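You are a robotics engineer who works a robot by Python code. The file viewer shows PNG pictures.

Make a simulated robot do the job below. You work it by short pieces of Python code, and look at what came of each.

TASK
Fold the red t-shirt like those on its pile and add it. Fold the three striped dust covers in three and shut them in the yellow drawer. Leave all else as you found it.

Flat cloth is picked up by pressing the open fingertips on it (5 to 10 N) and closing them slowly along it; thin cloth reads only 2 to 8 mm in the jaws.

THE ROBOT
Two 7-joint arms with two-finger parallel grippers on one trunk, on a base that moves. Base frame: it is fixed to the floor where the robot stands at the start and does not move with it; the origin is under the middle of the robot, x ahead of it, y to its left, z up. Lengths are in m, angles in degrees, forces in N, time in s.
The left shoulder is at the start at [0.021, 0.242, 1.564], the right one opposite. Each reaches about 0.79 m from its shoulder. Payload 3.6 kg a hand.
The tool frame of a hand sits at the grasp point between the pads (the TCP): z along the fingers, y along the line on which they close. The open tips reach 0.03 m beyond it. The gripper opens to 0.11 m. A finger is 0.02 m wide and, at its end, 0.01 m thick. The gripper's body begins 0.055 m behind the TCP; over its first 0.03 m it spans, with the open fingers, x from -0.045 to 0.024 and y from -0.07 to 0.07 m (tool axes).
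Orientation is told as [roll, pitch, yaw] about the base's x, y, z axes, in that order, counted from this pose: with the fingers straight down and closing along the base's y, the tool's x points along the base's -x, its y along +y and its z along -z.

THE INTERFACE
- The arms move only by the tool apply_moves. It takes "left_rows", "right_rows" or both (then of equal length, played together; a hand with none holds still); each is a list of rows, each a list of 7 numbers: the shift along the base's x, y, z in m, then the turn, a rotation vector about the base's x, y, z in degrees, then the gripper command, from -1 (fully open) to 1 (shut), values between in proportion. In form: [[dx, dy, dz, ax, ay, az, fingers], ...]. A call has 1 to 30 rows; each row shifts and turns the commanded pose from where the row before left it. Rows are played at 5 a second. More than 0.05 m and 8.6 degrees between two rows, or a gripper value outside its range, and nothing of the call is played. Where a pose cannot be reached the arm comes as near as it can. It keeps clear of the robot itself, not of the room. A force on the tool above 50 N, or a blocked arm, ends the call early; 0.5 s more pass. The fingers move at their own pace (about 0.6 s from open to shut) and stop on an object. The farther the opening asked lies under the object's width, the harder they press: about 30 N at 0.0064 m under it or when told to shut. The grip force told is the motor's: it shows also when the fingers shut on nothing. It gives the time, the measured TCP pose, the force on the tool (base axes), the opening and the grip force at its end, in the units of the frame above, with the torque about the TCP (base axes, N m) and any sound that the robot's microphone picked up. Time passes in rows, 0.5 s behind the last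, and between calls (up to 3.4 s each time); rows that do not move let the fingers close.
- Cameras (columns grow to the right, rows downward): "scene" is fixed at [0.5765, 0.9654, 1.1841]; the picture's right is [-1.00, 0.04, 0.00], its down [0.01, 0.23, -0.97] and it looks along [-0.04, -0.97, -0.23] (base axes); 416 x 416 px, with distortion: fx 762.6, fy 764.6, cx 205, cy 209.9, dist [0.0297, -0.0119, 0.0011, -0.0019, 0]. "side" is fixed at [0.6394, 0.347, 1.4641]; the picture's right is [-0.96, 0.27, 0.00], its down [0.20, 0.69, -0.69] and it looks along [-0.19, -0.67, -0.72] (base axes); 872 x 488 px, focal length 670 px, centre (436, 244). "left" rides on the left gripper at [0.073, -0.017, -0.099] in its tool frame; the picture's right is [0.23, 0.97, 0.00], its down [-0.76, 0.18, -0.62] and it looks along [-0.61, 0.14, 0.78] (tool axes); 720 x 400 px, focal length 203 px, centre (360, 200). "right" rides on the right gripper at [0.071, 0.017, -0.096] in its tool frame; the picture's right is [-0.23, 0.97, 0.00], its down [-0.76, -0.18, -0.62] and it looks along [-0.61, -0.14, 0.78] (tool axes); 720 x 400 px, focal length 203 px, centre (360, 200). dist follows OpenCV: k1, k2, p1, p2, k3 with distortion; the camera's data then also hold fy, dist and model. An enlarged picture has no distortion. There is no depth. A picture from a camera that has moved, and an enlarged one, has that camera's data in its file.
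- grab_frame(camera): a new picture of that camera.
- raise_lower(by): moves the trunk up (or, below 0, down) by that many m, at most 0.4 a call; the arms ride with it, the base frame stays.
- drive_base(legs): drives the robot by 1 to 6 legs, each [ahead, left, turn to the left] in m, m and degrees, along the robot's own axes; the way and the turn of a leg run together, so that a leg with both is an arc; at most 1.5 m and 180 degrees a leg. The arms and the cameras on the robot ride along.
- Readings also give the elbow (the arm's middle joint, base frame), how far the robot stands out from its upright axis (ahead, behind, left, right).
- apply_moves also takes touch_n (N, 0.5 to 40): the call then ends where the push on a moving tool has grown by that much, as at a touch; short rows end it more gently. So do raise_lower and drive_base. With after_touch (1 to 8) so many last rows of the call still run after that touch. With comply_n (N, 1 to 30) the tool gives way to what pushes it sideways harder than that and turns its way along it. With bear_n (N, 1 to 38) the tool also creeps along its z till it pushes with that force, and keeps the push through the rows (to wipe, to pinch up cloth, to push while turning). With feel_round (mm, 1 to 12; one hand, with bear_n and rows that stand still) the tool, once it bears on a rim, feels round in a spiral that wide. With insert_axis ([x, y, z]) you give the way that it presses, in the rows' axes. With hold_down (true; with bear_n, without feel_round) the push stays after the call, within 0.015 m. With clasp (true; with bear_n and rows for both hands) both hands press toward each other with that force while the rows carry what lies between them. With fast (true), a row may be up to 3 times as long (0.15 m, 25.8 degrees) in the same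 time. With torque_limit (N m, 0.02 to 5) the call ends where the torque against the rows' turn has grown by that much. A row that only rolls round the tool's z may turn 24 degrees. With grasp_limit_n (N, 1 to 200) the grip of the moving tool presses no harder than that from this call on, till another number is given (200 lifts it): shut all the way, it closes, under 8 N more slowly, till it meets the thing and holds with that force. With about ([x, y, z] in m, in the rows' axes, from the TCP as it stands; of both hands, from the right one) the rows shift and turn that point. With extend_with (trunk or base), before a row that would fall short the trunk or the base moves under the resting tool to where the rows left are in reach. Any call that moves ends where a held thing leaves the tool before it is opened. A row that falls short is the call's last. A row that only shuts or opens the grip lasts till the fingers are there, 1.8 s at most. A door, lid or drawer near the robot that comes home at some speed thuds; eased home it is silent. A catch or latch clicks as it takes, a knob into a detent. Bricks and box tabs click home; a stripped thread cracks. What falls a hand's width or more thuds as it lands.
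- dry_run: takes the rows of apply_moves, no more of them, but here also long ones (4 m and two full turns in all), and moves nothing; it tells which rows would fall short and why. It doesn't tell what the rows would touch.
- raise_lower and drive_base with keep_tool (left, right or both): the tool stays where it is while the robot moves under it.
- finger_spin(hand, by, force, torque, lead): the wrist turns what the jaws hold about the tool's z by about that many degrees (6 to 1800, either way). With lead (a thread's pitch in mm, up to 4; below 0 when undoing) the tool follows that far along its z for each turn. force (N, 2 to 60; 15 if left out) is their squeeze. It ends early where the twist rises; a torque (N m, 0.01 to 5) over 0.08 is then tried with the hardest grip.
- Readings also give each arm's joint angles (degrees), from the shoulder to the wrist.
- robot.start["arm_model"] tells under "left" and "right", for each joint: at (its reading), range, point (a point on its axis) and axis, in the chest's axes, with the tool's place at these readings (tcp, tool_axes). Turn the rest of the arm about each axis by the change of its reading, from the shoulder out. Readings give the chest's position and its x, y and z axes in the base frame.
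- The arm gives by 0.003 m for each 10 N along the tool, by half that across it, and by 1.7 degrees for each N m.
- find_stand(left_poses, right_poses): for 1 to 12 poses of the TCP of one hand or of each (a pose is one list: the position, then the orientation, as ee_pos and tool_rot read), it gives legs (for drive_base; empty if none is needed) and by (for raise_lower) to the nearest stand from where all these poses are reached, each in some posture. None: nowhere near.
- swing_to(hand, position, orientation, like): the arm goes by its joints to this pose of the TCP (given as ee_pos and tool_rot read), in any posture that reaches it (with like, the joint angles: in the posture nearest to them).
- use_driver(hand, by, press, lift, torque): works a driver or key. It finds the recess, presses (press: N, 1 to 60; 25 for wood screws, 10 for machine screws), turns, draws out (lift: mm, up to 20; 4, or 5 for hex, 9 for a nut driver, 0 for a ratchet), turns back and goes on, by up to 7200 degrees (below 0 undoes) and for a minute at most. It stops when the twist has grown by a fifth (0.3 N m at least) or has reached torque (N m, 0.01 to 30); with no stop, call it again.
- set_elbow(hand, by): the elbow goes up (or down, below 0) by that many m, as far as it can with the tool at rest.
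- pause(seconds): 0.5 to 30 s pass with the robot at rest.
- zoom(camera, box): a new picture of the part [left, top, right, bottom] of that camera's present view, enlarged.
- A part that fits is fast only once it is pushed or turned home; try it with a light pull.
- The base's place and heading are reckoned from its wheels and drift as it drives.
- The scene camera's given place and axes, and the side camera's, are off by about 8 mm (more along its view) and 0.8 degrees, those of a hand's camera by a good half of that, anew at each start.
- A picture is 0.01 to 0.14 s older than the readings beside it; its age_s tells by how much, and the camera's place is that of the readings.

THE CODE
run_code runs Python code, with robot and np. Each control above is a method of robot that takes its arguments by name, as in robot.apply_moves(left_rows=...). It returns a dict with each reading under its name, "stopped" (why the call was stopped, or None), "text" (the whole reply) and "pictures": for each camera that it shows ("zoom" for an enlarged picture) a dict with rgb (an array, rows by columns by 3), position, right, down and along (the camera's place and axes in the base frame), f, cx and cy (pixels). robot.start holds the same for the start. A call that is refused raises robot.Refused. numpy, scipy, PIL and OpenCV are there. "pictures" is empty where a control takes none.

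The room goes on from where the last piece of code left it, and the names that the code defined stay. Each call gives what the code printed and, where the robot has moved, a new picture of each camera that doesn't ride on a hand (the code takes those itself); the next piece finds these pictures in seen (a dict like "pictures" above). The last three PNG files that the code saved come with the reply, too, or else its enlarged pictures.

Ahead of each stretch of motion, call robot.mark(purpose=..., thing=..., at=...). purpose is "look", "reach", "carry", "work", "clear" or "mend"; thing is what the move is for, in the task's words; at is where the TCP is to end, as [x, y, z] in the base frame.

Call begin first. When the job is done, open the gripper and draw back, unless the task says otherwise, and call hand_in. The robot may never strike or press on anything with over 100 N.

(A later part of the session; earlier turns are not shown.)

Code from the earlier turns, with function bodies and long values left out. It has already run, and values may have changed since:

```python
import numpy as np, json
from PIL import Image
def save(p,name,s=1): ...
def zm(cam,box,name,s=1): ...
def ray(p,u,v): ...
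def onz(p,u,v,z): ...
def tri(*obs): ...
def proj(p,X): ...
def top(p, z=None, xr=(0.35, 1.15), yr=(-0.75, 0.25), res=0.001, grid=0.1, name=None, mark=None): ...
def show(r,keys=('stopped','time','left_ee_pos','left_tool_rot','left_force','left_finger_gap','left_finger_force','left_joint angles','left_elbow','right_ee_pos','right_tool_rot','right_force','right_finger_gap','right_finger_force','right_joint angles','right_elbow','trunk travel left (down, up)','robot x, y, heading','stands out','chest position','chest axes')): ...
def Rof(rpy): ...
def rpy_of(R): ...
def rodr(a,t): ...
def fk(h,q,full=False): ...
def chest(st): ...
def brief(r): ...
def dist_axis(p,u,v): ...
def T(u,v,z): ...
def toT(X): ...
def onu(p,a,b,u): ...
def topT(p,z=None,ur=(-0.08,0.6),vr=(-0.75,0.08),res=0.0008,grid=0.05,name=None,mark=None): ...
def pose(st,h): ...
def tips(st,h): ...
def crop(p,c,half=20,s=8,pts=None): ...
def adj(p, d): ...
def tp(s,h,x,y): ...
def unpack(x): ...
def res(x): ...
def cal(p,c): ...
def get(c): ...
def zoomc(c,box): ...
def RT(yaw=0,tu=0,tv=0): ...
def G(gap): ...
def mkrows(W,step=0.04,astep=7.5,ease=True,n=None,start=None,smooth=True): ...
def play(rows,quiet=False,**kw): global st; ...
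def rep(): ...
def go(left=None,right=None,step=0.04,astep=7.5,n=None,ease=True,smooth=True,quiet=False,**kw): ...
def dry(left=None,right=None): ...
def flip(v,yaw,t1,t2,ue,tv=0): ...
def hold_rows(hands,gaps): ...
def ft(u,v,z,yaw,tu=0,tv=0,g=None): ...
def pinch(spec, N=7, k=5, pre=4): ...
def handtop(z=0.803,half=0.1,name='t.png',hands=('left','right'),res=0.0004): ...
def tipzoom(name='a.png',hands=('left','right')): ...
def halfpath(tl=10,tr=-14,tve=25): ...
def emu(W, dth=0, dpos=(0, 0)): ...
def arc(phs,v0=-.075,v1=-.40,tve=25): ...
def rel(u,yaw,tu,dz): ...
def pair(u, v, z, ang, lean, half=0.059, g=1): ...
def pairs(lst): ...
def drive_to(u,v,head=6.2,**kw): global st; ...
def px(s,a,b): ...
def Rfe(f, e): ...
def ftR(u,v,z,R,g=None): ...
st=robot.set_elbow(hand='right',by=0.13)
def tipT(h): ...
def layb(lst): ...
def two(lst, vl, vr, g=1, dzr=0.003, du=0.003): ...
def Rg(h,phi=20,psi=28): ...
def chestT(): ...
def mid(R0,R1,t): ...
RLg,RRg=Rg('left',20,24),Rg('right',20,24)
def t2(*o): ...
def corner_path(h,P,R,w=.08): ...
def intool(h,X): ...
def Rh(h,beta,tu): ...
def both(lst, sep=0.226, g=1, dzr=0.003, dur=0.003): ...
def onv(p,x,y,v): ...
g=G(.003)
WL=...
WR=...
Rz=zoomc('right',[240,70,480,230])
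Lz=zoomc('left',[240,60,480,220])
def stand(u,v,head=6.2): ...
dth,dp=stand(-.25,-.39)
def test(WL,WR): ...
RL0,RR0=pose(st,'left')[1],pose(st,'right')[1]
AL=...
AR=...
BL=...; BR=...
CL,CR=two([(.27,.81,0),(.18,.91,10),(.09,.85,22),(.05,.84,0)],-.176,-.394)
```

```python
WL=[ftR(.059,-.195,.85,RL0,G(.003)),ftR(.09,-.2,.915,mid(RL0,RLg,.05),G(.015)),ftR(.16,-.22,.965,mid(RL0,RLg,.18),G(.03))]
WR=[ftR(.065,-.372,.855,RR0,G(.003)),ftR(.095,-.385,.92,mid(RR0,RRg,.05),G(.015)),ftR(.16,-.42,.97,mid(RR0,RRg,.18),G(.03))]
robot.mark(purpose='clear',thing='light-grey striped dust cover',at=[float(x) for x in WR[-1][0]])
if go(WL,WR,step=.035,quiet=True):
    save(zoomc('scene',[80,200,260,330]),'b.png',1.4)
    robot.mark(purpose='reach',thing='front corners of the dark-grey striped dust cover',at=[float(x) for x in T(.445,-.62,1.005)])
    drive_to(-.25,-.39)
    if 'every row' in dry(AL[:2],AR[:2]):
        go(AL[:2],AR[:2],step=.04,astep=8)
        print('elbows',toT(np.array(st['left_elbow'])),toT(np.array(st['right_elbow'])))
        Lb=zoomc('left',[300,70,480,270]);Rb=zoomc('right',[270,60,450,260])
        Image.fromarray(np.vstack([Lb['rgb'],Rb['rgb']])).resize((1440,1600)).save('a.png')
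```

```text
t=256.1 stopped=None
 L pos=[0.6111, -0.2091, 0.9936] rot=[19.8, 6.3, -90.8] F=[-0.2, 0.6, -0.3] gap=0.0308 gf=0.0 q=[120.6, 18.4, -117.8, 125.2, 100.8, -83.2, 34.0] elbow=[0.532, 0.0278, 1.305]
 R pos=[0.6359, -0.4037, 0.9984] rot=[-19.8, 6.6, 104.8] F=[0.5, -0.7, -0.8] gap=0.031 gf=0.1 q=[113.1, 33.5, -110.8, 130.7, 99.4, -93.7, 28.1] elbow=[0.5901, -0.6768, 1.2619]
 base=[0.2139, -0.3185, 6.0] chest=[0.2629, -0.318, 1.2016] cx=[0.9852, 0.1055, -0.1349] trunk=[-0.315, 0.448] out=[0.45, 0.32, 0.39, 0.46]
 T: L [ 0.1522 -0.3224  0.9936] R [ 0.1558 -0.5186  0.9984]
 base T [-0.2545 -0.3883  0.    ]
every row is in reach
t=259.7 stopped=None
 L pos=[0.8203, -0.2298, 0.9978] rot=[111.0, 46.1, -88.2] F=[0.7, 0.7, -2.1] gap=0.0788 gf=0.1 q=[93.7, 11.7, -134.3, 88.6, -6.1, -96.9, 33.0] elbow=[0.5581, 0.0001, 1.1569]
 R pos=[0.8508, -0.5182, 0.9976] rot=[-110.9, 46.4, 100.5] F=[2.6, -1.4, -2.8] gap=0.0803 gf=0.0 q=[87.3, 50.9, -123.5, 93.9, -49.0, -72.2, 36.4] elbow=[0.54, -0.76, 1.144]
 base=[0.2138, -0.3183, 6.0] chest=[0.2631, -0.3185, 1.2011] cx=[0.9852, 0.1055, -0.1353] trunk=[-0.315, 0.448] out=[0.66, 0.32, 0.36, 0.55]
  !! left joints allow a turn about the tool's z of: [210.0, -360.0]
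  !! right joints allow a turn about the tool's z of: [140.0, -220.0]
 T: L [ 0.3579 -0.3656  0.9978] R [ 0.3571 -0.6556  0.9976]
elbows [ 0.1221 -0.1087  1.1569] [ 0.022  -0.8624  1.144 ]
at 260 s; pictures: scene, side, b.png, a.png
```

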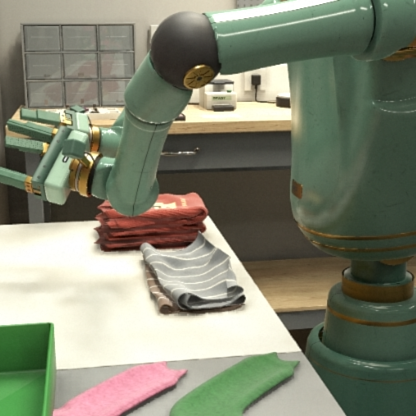

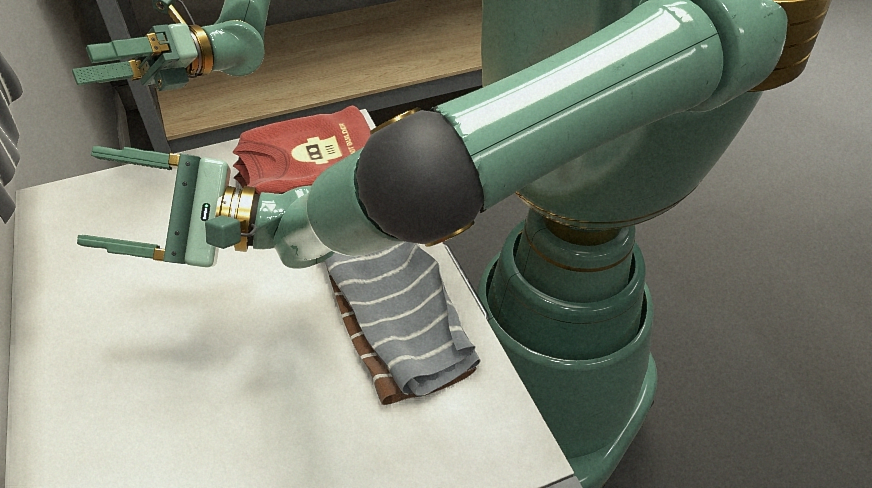

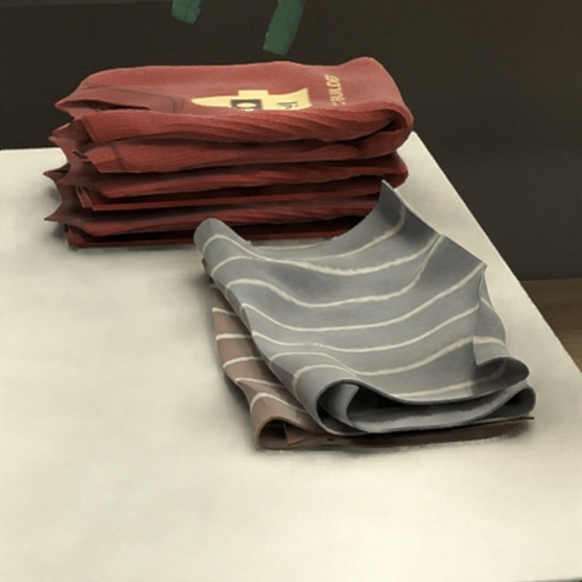

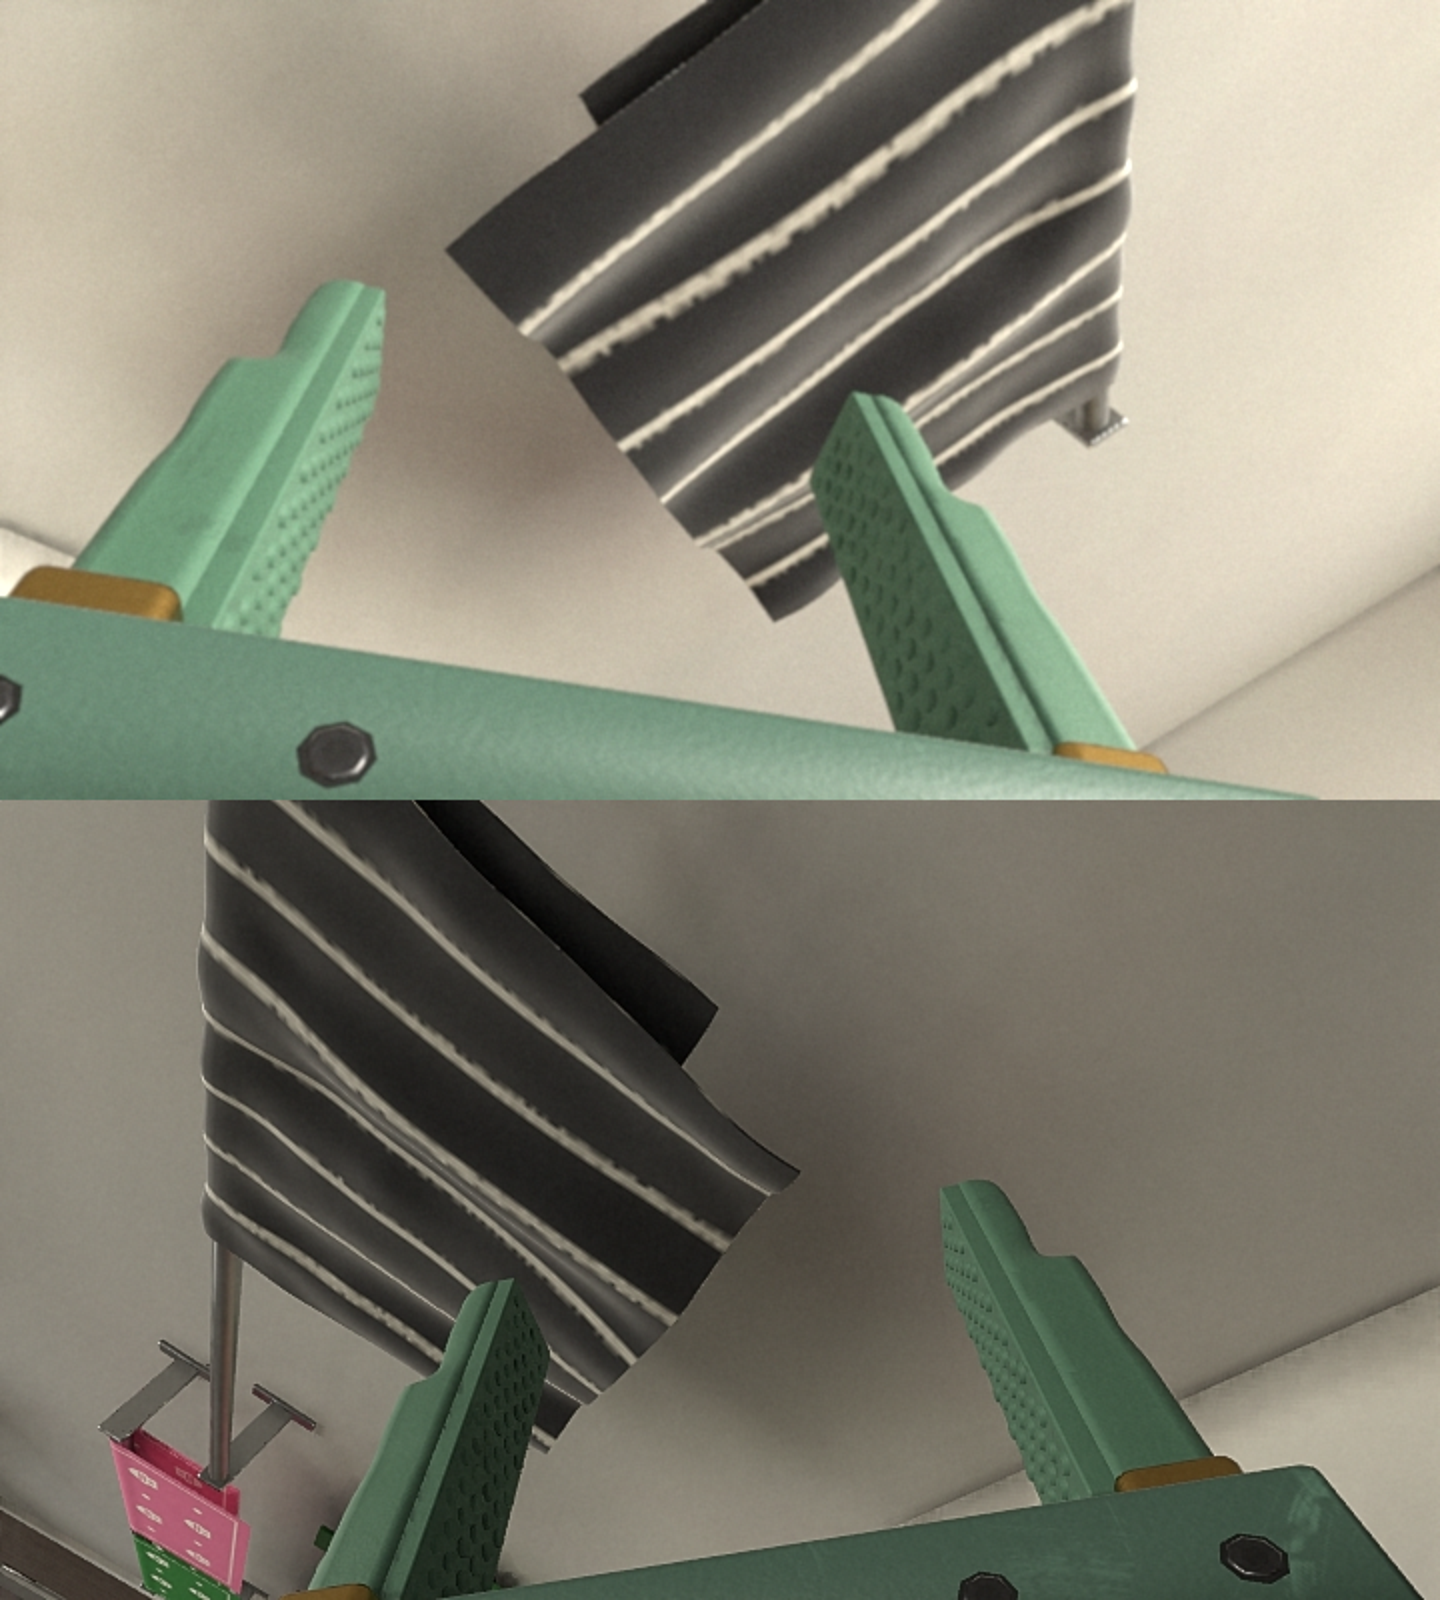

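```python
print('right corner',t2((Lb,775/2,622/2),(Rb,801/2,371/2)))
sl=[(522,332),(560,368),(622,449),(664,500),(699,544),(712,547),(750,587)]
sr=[(545,647),(585,603),(597,593),(631,562),(678,519),(727,447),(771,394)]
for a,b in zip(sl,sr): print(t2((Lb,a[0]/2,a[1]/2),(Rb,b[0]/2,b[1]/2)))
for u in(.455,.465,.475): print('left corner',onu(Lb,446/2,248/2,u).round(4),onu(Lb,522/2,332/2,u).round(4),'right',onu(Rb,801/2,371/2,u).round(4),onu(Rb,771/2,394/2,u).round(4))
print('back',onu(Lb,580/2,94/2,.488),onu(Rb,718/2,207/2,.488))
save(zoomc('side',[300,220,500,420]),'a.png',1.3);save(zoomc('scene',[125,220,255,325]),'b.png',1.8)
```

```text
right corner (array([ 0.4536, -0.6259,  0.996 ]), [0.0036, 0.0036])
(array([ 0.4577, -0.4084,  0.9972]), [0.0052, 0.0052])
(array([ 0.4717, -0.4385,  0.9962]), [0.0043, 0.0043])
(array([ 0.4591, -0.4705,  0.996 ]), [0.0047, 0.0047])
(array([ 0.4579, -0.5042,  0.9948]), [0.0041, 0.0041])
(array([ 0.4582, -0.5411,  0.9931]), [0.0035, 0.0035])
(array([ 0.4719, -0.5699,  0.9951]), [0.004, 0.004])
(array([ 0.4646, -0.6047,  0.9967]), [0.0037, 0.0037])
left corner [ 0.455  -0.375   0.9918] [ 0.455  -0.4067  0.9923] right [ 0.455  -0.6252  0.9995] [ 0.455  -0.6127  1.0014]
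left corner [ 0.465  -0.3808  0.9907] [ 0.465  -0.4144  0.9911] right [ 0.465  -0.6179  0.9983] [ 0.465  -0.6047  1.0004]
left corner [ 0.475  -0.3867  0.9895] [ 0.475  -0.4222  0.99  ] right [ 0.475  -0.6106  0.9972] [ 0.475  -0.5968  0.9994]
back [ 0.488  -0.385   1.0396] [ 0.488  -0.6269  1.0448]
at 260 s; pictures: a.png, b.png
```

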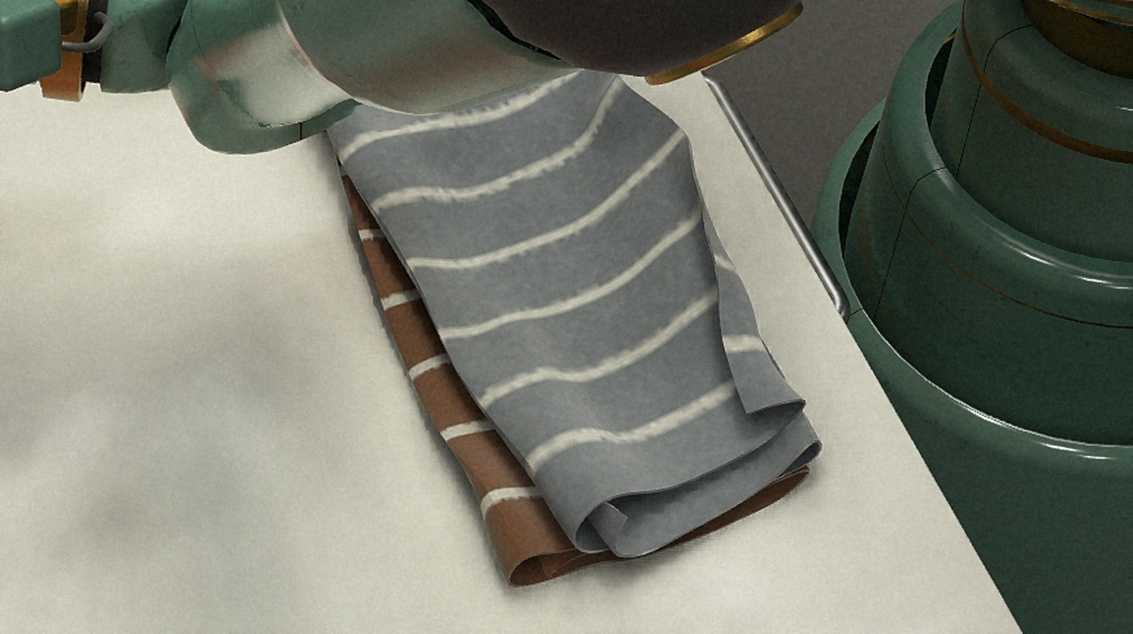

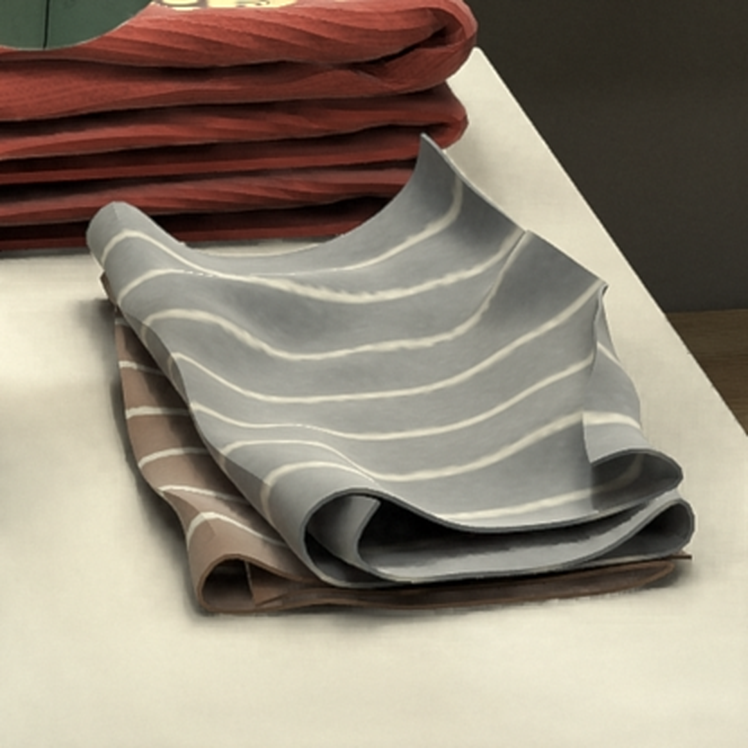

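```python
def Pfor(h,c,R):
    y=-.025 if h=='left' else .025
    return toT(T(*c)-R@np.array([0,y,.007])+.03*R[:,2])
PL=Pfor('left',(.464,-.380,.991),RLg);PR=Pfor('right',(.456,-.6245,.999),RRg);print(PL,PR)
WL=corner_path('left',PL,RLg);WR=corner_path('right',PR,RRg)
if 'every row' in dry(WL,WR):
    go(WL,WR,step=.016)
    Lc=zoomc('left',[270,90,470,230]);Rc=zoomc('right',[270,100,470,240]);Image.fromarray(np.vstack([Lc['rgb'],Rc['rgb']])).resize((1080,1200)).save('a.png')
```

```text
[ 0.4709 -0.4048  1.0132] [ 0.4629 -0.5997  1.0212]
every row is in reach
t=262.1 stopped=None
 L pos=[0.9105, -0.2473, 1.0029] rot=[121.0, 48.2, -83.4] F=[0.9, 0.5, -2.0] gap=0.0788 gf=0.1 q=[83.0, 4.0, -123.0, 53.8, -31.7, -73.0, 32.3] elbow=[0.554, -0.046, 1.1038]
 R pos=[0.9259, -0.4649, 1.0109] rot=[-120.4, 48.0, 96.7] F=[2.7, -1.4, -2.7] gap=0.0803 gf=0.1 q=[85.1, 34.9, -120.2, 69.3, -54.3, -69.9, 46.1] elbow=[0.5841, -0.685, 1.1249]
 base=[0.2138, -0.3183, 6.0] chest=[0.2632, -0.3185, 1.2013] cx=[0.9852, 0.1055, -0.1352] trunk=[-0.315, 0.448] out=[0.75, 0.32, 0.32, 0.48]
  !! left joints allow a turn about the tool's z of: [210.0, -150.0]
  !! right joints allow a turn about the tool's z of: [130.0, -230.0]
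 T: L [ 0.4457 -0.3927  1.0029] R [ 0.4375 -0.6107  1.0109]
at 262 s; pictures: scene, side, a.png
```

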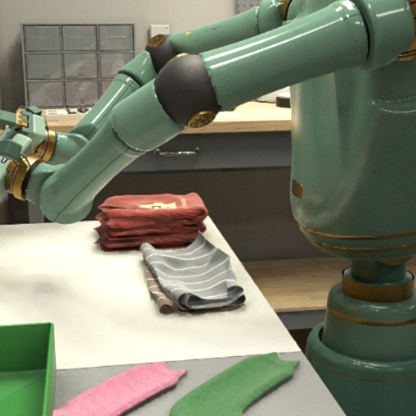

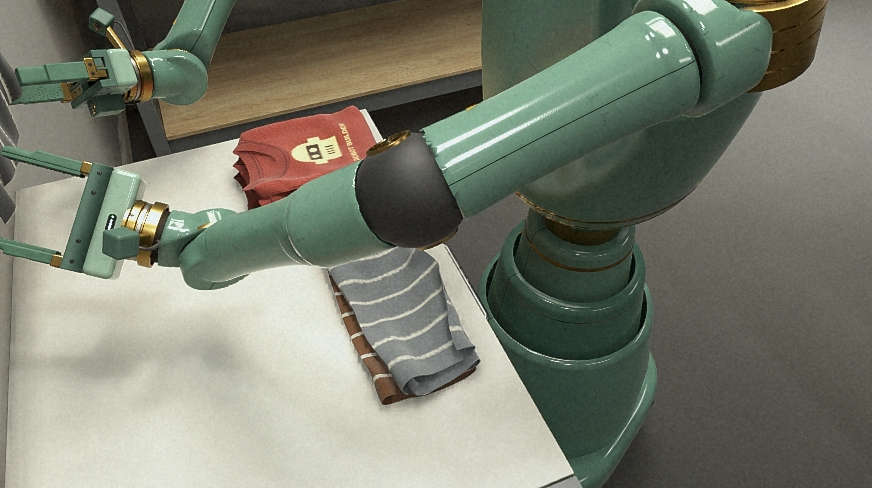

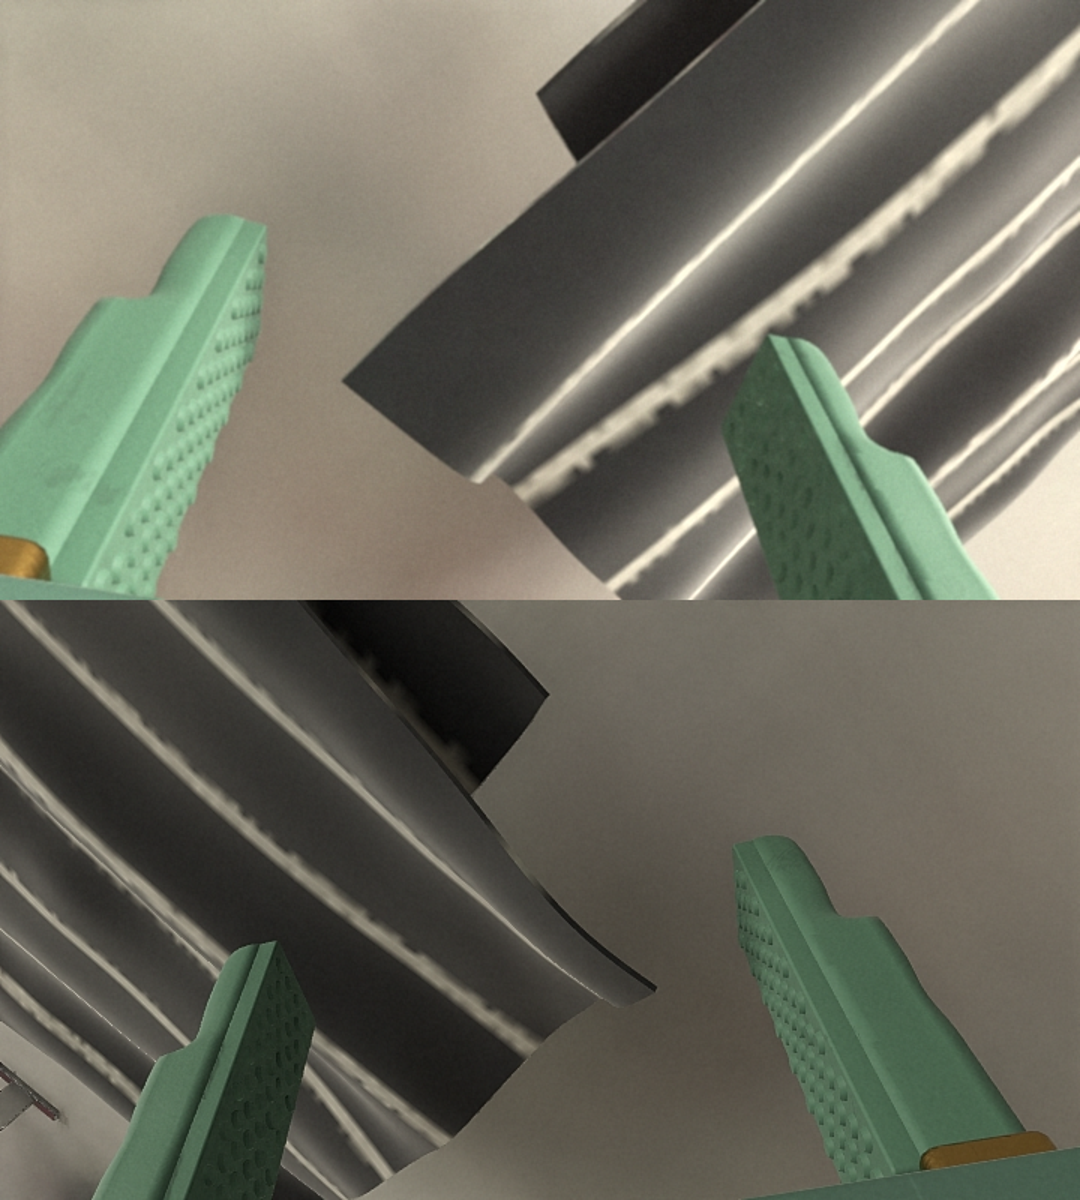

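```python
for nm,h,o in[('L corner','left',((Lb,446/2,248/2),(Lc,342/1.5,381/1.5))),('L stripe','left',((Lb,522/2,332/2),(Lc,476/1.5,481/1.5))),('L back','left',((Lb,580/2,94/2),(Lc,537/1.5,94/1.5))),
              ('R corner','right',((Rb,801/2,371/2),(Rc,657/1.5,390/1.5))),('R stripe','right',((Rb,771/2,394/2),(Rc,598/1.5,398/1.5))),('R back','right',((Rb,718/2,207/2),(Rc,549/1.5,94/1.5)))]:
    X,e=tri(*o);print(nm,toT(X).round(4),e,'tool',intool(h,X))
```

```text
L corner [ 0.4677 -0.3826  0.9907] [0.0003, 0.0003] tool [-0.0025 -0.0248  0.0109]
L stripe [ 0.4596 -0.4104  0.9924] [0.0007, 0.0007] tool [-0.0196 -0.0017  0.015 ]
L back [ 0.4804 -0.3807  1.0387] [0.0002, 0.0002] tool [ 0.0345 -0.005   0.0376]
R corner [ 0.4526 -0.627   0.9997] [0.0001, 0.0001] tool [0.0026 0.0246 0.0029]
R stripe [ 0.4648 -0.6046  1.0009] [0.0005, 0.0005] tool [-0.0114  0.0158  0.0224]
R back [ 0.4816 -0.6307  1.0435] [0.0005, 0.0005] tool [0.0378 0.0164 0.0413]
at 262 s; pictures: none, as the robot has not moved
```

```python
pl,Rl=pose(st,'left');dl=Rl[:,2]*.003
rows={'left_rows':[list(dl)+[0,0,0,G(.06)]]+hold_rows(['left'],[.04,.022,0,0])['left_rows'],'right_rows':hold_rows(['right'],[.06,.04,.022,0,0])['right_rows']}
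play({k:np.array(v).round(5).tolist() for k,v in rows.items()})
Lc=zoomc('left',[270,90,470,230]);Rc=zoomc('right',[270,100,470,240]);Image.fromarray(np.vstack([Lc['rgb'],Rc['rgb']])).resize((1080,1200)).save('a.png')
print(tipT('left'),tipT('right'))
```

```text
t=265.3 stopped=None
 L pos=[0.9123, -0.2488, 1.004] rot=[120.6, 48.3, -83.6] F=[0.8, 0.3, -2.2] gap=0.0022 gf=29.3 q=[83.1, 3.8, -122.9, 53.4, -31.7, -72.2, 32.1] elbow=[0.5541, -0.0479, 1.1049]
 R pos=[0.9259, -0.4647, 1.0111] rot=[-120.6, 48.0, 96.5] F=[2.7, -1.4, -2.4] gap=0.0019 gf=30.3 q=[85.0, 34.8, -120.0, 69.2, -54.5, -69.9, 46.2] elbow=[0.5841, -0.685, 1.1249]
 base=[0.2138, -0.3183, 6.0] chest=[0.2632, -0.3184, 1.2013] cx=[0.9852, 0.1055, -0.1353] trunk=[-0.315, 0.448] out=[0.74, 0.32, 0.32, 0.48]
  !! left_mean force: [0.66, 0.37, -2.03]
  !! right_mean force: [2.67, -1.39, -2.52]
  !! left joints allow a turn about the tool's z of: [210.0, -150.0]
  !! right joints allow a turn about the tool's z of: [130.0, -230.0]
 T: L [ 0.4473 -0.3944  1.004 ] R [ 0.4375 -0.6105  1.0111]
[ 0.4732 -0.4057  1.0142] [ 0.4633 -0.599   1.0213]
at 265 s; pictures: scene, side, a.png
```

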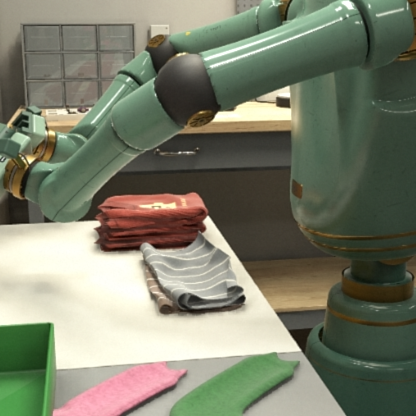

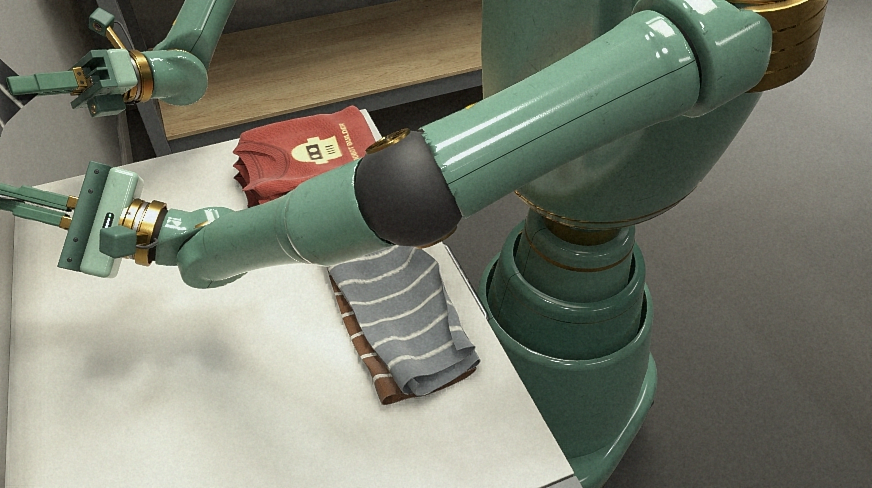

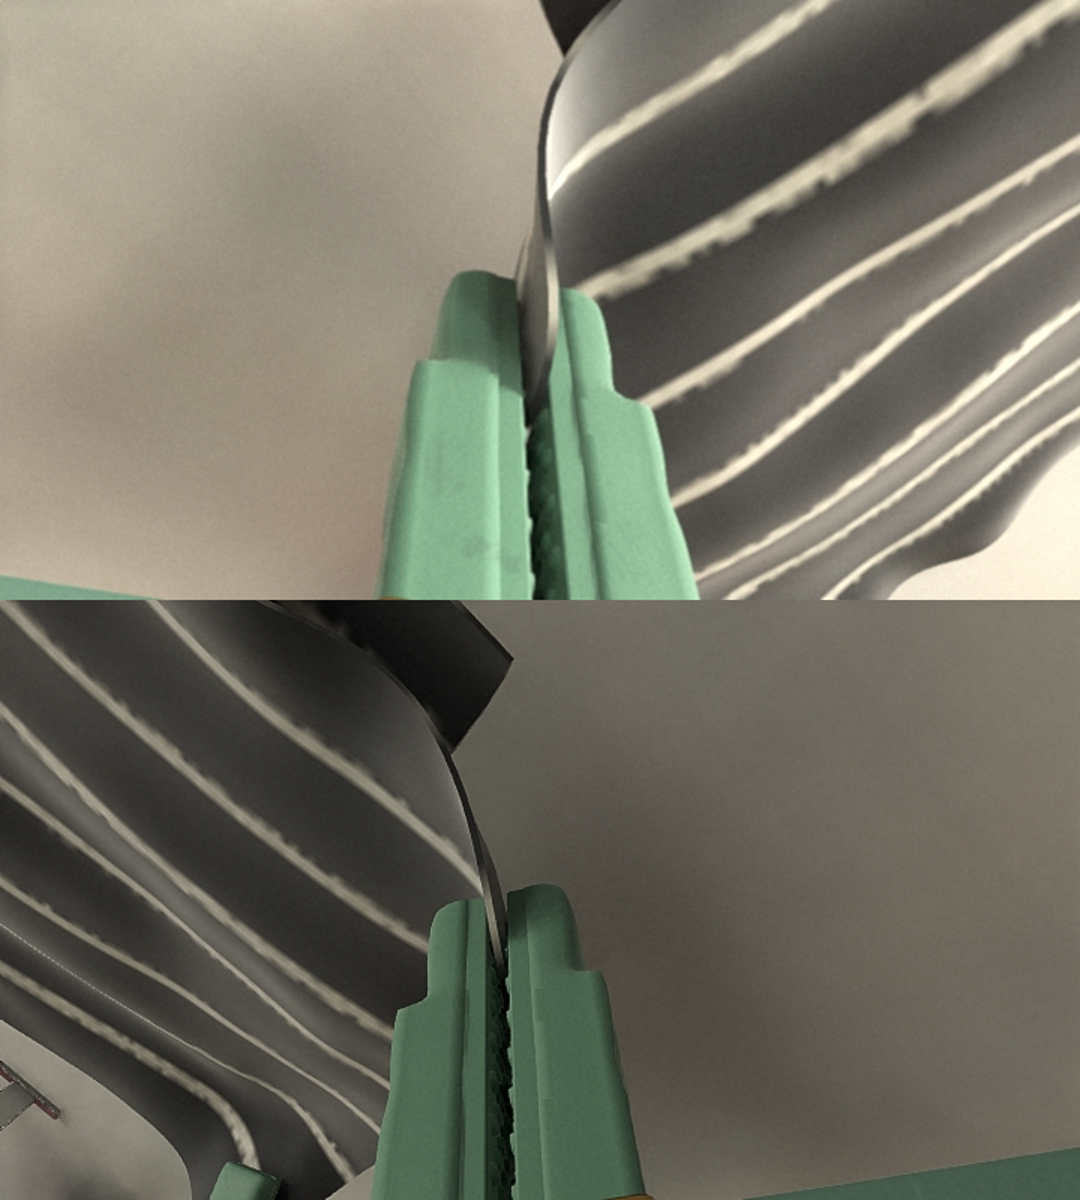

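```python
RL0,RR0=pose(st,'left')[1],pose(st,'right')[1];RL1,RR1=Rh('left',55,35),Rh('right',55,35)
WL=[];WR=[]
for u,vc,sep,z,t in[(.43,-.502,.2,1.04,.1),(.34,-.5,.206,1.10,.4),(.25,-.49,.206,1.17,.72),(.165,-.47,.206,1.225,1)]:
    WL.append(ftR(u+.002,vc+sep/2,z,mid(RL0,RL1,t),1));WR.append(ftR(u,vc-sep/2,z+.002,mid(RR0,RR1,t),1))
WL2,WR2=both([(.21,-.39,1.225,30,55,55),(.28,-.31,1.205,25,55,55),(.325,-.283,1.155,22,55,55)],sep=.206)
if 'every row' in dry(WL+WL2,WR+WR2):
    robot.mark(purpose='carry',thing='dark-grey striped dust cover',at=[float(x) for x in WR2[-1][0]])
    go(WL,WR,step=.028,astep=6)
    save(get('scene'),'b.png',2)
```

```text
every row is in reach
t=270.1 stopped=None
 L pos=[0.6149, -0.2359, 1.245] rot=[41.1, -27.9, -105.5] F=[0.2, 0.3, -1.6] gap=0.002 gf=29.7 q=[123.5, 43.2, -79.9, 128.4, 110.4, -73.5, 14.6] elbow=[0.455, 0.1389, 1.311]
 R pos=[0.6386, -0.4749, 1.2471] rot=[-40.6, -27.8, 118.1] F=[1.7, -0.8, -0.6] gap=0.0019 gf=30.0 q=[153.3, 71.1, -112.8, 129.3, 133.1, -64.7, -24.2] elbow=[0.419, -0.8331, 1.297]
 base=[0.2138, -0.3183, 6.0] chest=[0.2629, -0.3184, 1.2015] cx=[0.9852, 0.1054, -0.1349] trunk=[-0.315, 0.448] out=[0.44, 0.32, 0.5, 0.6]
  !! left joints allow a turn about the tool's z of: [200.0, -180.0]
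  !! right joints allow a turn about the tool's z of: [200.0, -150.0]
 T: L [ 0.1531 -0.3495  1.245 ] R [ 0.1508 -0.5896  1.2471]
at 270 s; pictures: scene, side, b.png
```

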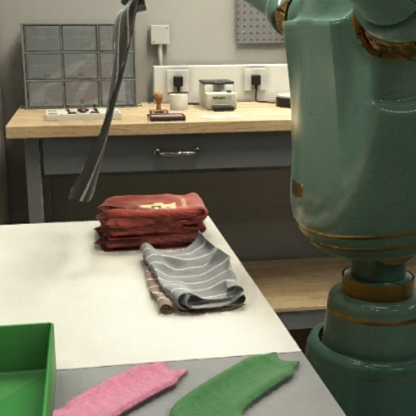

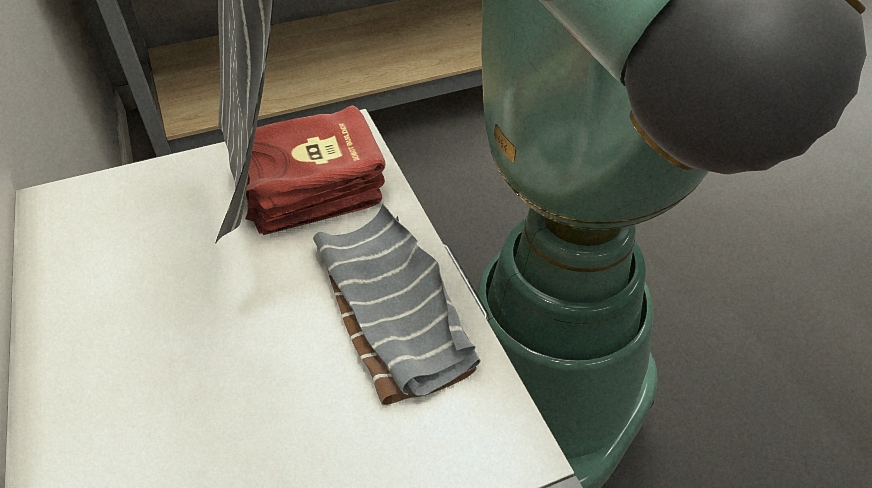

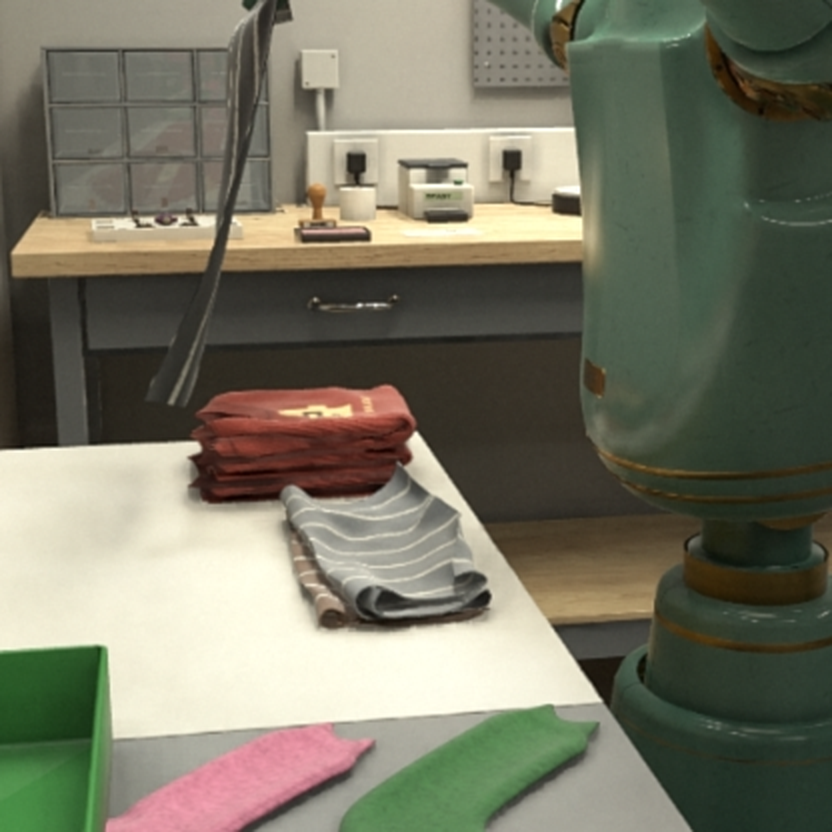

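```python
WL2,WR2=both([(.21,-.39,1.225,30,55,55),(.28,-.31,1.205,25,55,55),(.325,-.283,1.15,22,55,55)],sep=.208)
go(WL2,WR2,step=.028,astep=6)
print(tipT('left'),tipT('right'))
```

```text
t=276.4 stopped=None
 L pos=[0.7562, -0.0319, 1.1721] rot=[26.0, -32.3, -98.6] F=[0.3, -0.1, -1.0] gap=0.002 gf=29.9 q=[105.0, 54.1, -79.1, 88.7, 136.3, -83.6, -37.9] elbow=[0.4339, 0.181, 1.2309]
 R pos=[0.7858, -0.2728, 1.1758] rot=[-26.1, -32.4, 110.5] F=[1.4, -0.3, -0.1] gap=0.0019 gf=30.3 q=[125.4, 24.5, -108.7, 86.1, 134.5, -52.9, -28.4] elbow=[0.5829, -0.6322, 1.3291]
 base=[0.2138, -0.3183, 6.0] chest=[0.2628, -0.3182, 1.2019] cx=[0.9853, 0.1055, -0.1346] trunk=[-0.315, 0.448] out=[0.61, 0.32, 0.55, 0.42]
  !! left joints allow a turn about the tool's z of: [180.0, -230.0]
  !! right joints allow a turn about the tool's z of: [220.0, -160.0]
 T: L [ 0.3156 -0.1619  1.1721] R [ 0.319  -0.4046  1.1758]
[ 0.3246 -0.1792  1.1493] [ 0.3282 -0.3874  1.1531]
at 276 s; pictures: scene, side
```

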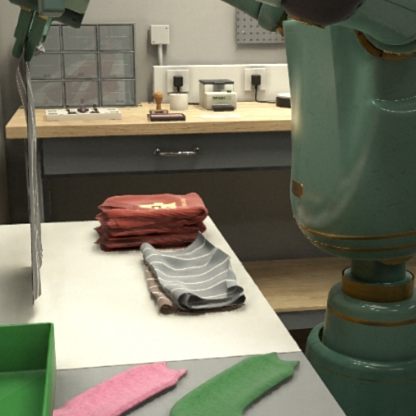

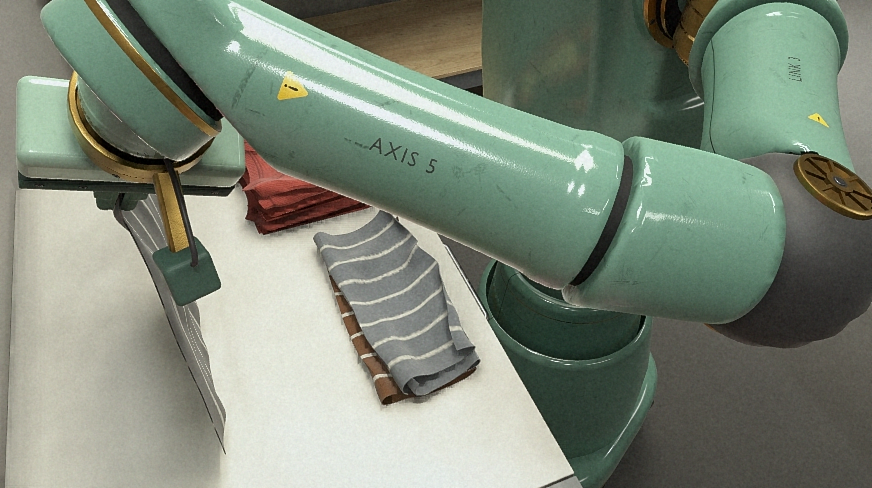

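```python
C=zoomc('scene',[0,220,100,320]);S=zoomc('side',[130,250,350,480])
save(C,'a.png',1.2);save(S,'b.png',1)
L=get('left');R=get('right');Image.fromarray(np.vstack([L['rgb'],R['rgb']])).resize((1080,1200)).save('c.png')
```

```text
at 277 s; pictures: a.png, b.png, c.png
```

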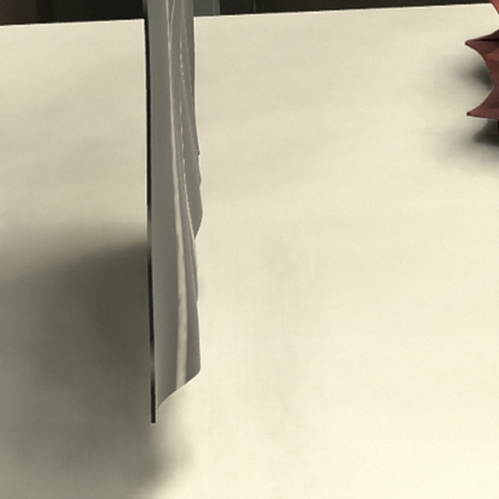

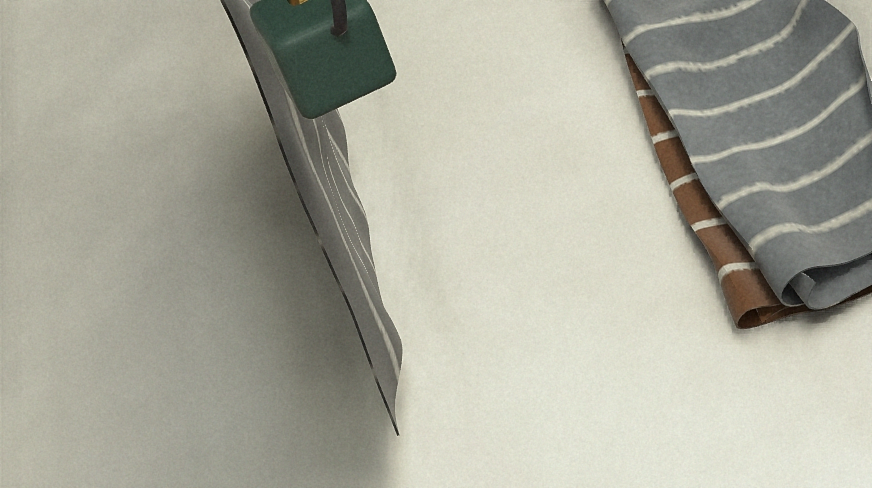

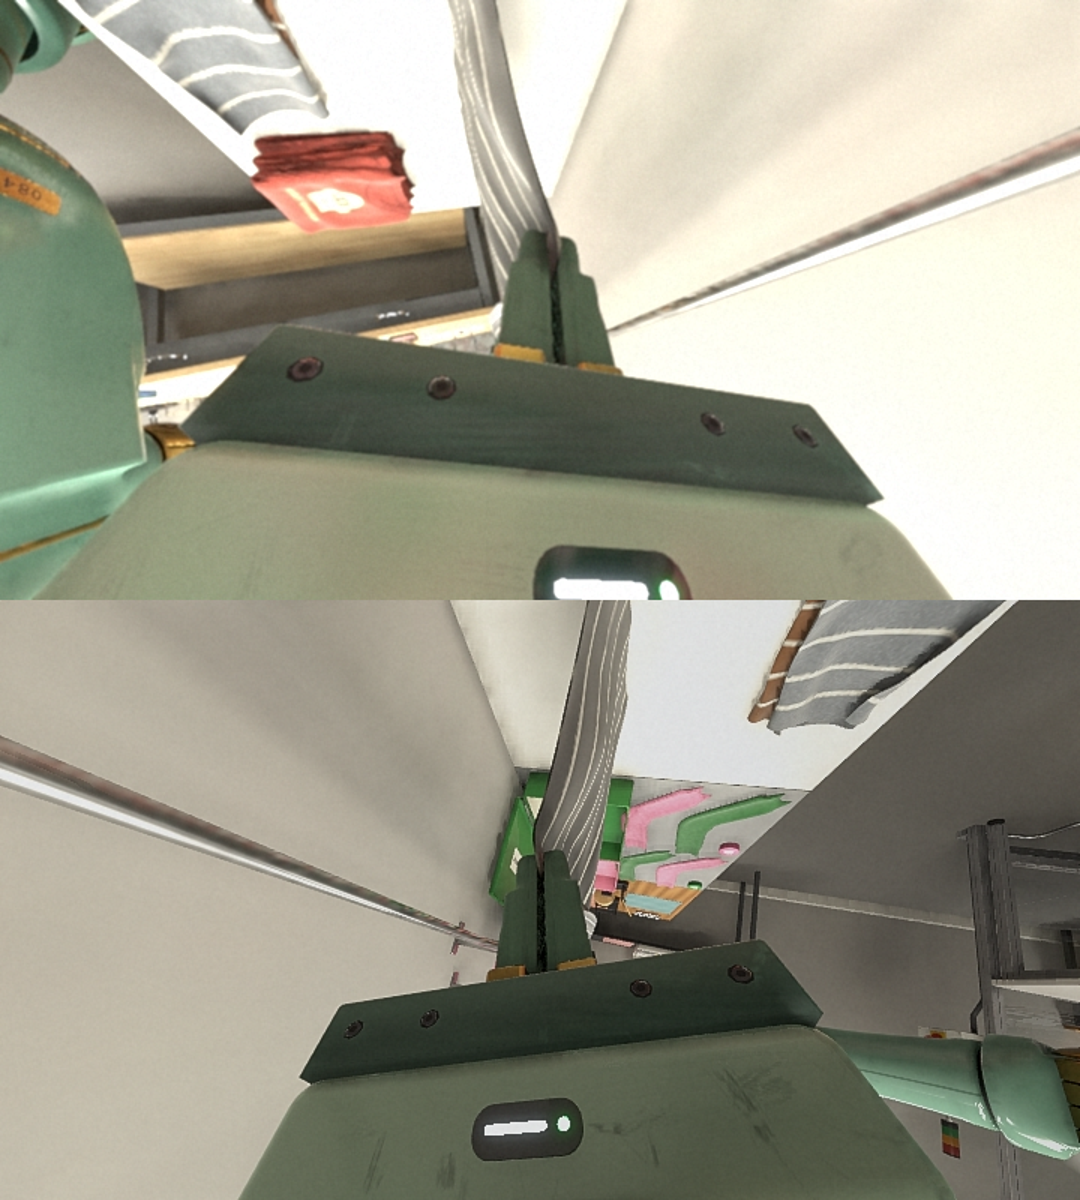

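```python
print(t2((C,154/1.2,423/1.2),(S,398,435)))
```

```text
(array([ 0.3285, -0.1439,  0.827 ]), [0.0001, 0.0001])
at 277 s; pictures: none, as the robot has not moved
```

```python
WL,WR=both([(.318,-.286,1.128,21,55,55),(.272,-.286,1.119,19,55,55),(.228,-.286,1.094,17,55,55),(.187,-.285,1.056,14,55,57),(.14,-.284,1.012,10,55,60)],sep=.208,dur=0)
robot.mark(purpose='work',thing='dark-grey striped dust cover',at=[float(x) for x in T(.14,-.39,.87)])
go(WL,WR,step=.02)
print(tipT('left'),tipT('right'))
save(zoomc('scene',[20,130,250,360]),'b.png',1.6)
L=get('left');R=get('right');S=get('side')
Image.fromarray(np.hstack([topT(p,z=0.802,ur=(0.0,0.36),vr=(-0.5,-0.1),res=0.0008) for p in(S,L,R)])).save('c.png')
```

```text
t=280.4 stopped=None
 L pos=[0.5781, -0.0517, 1.0362] rot=[12.3, -34.2, -90.9] F=[-0.1, -0.3, -0.9] gap=0.002 gf=30.3 q=[90.7, 78.9, -84.4, 129.3, 124.2, -67.9, -29.4] elbow=[0.3121, 0.233, 1.192]
 R pos=[0.6039, -0.2913, 1.0404] rot=[-11.6, -29.1, 102.3] F=[1.1, 0.1, 0.3] gap=0.0019 gf=30.0 q=[134.9, 22.4, -128.8, 126.1, 100.9, -28.1, 11.7] elbow=[0.5639, -0.6272, 1.365]
 base=[0.2138, -0.3183, 6.0] chest=[0.2628, -0.3181, 1.2021] cx=[0.9853, 0.1054, -0.1345] trunk=[-0.315, 0.448] out=[0.44, 0.32, 0.61, 0.41]
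  !! left joints allow a turn about the tool's z of: [140.0, -200.0]
  !! right joints allow a turn about the tool's z of: [220.0, -190.0]
 T: L [ 0.1364 -0.1624  1.0362] R [ 0.1361 -0.4034  1.0404]
[ 0.1407 -0.1795  1.012 ] [ 0.1406 -0.3885  1.0147]
at 281 s; pictures: scene, side, b.png, c.png
```

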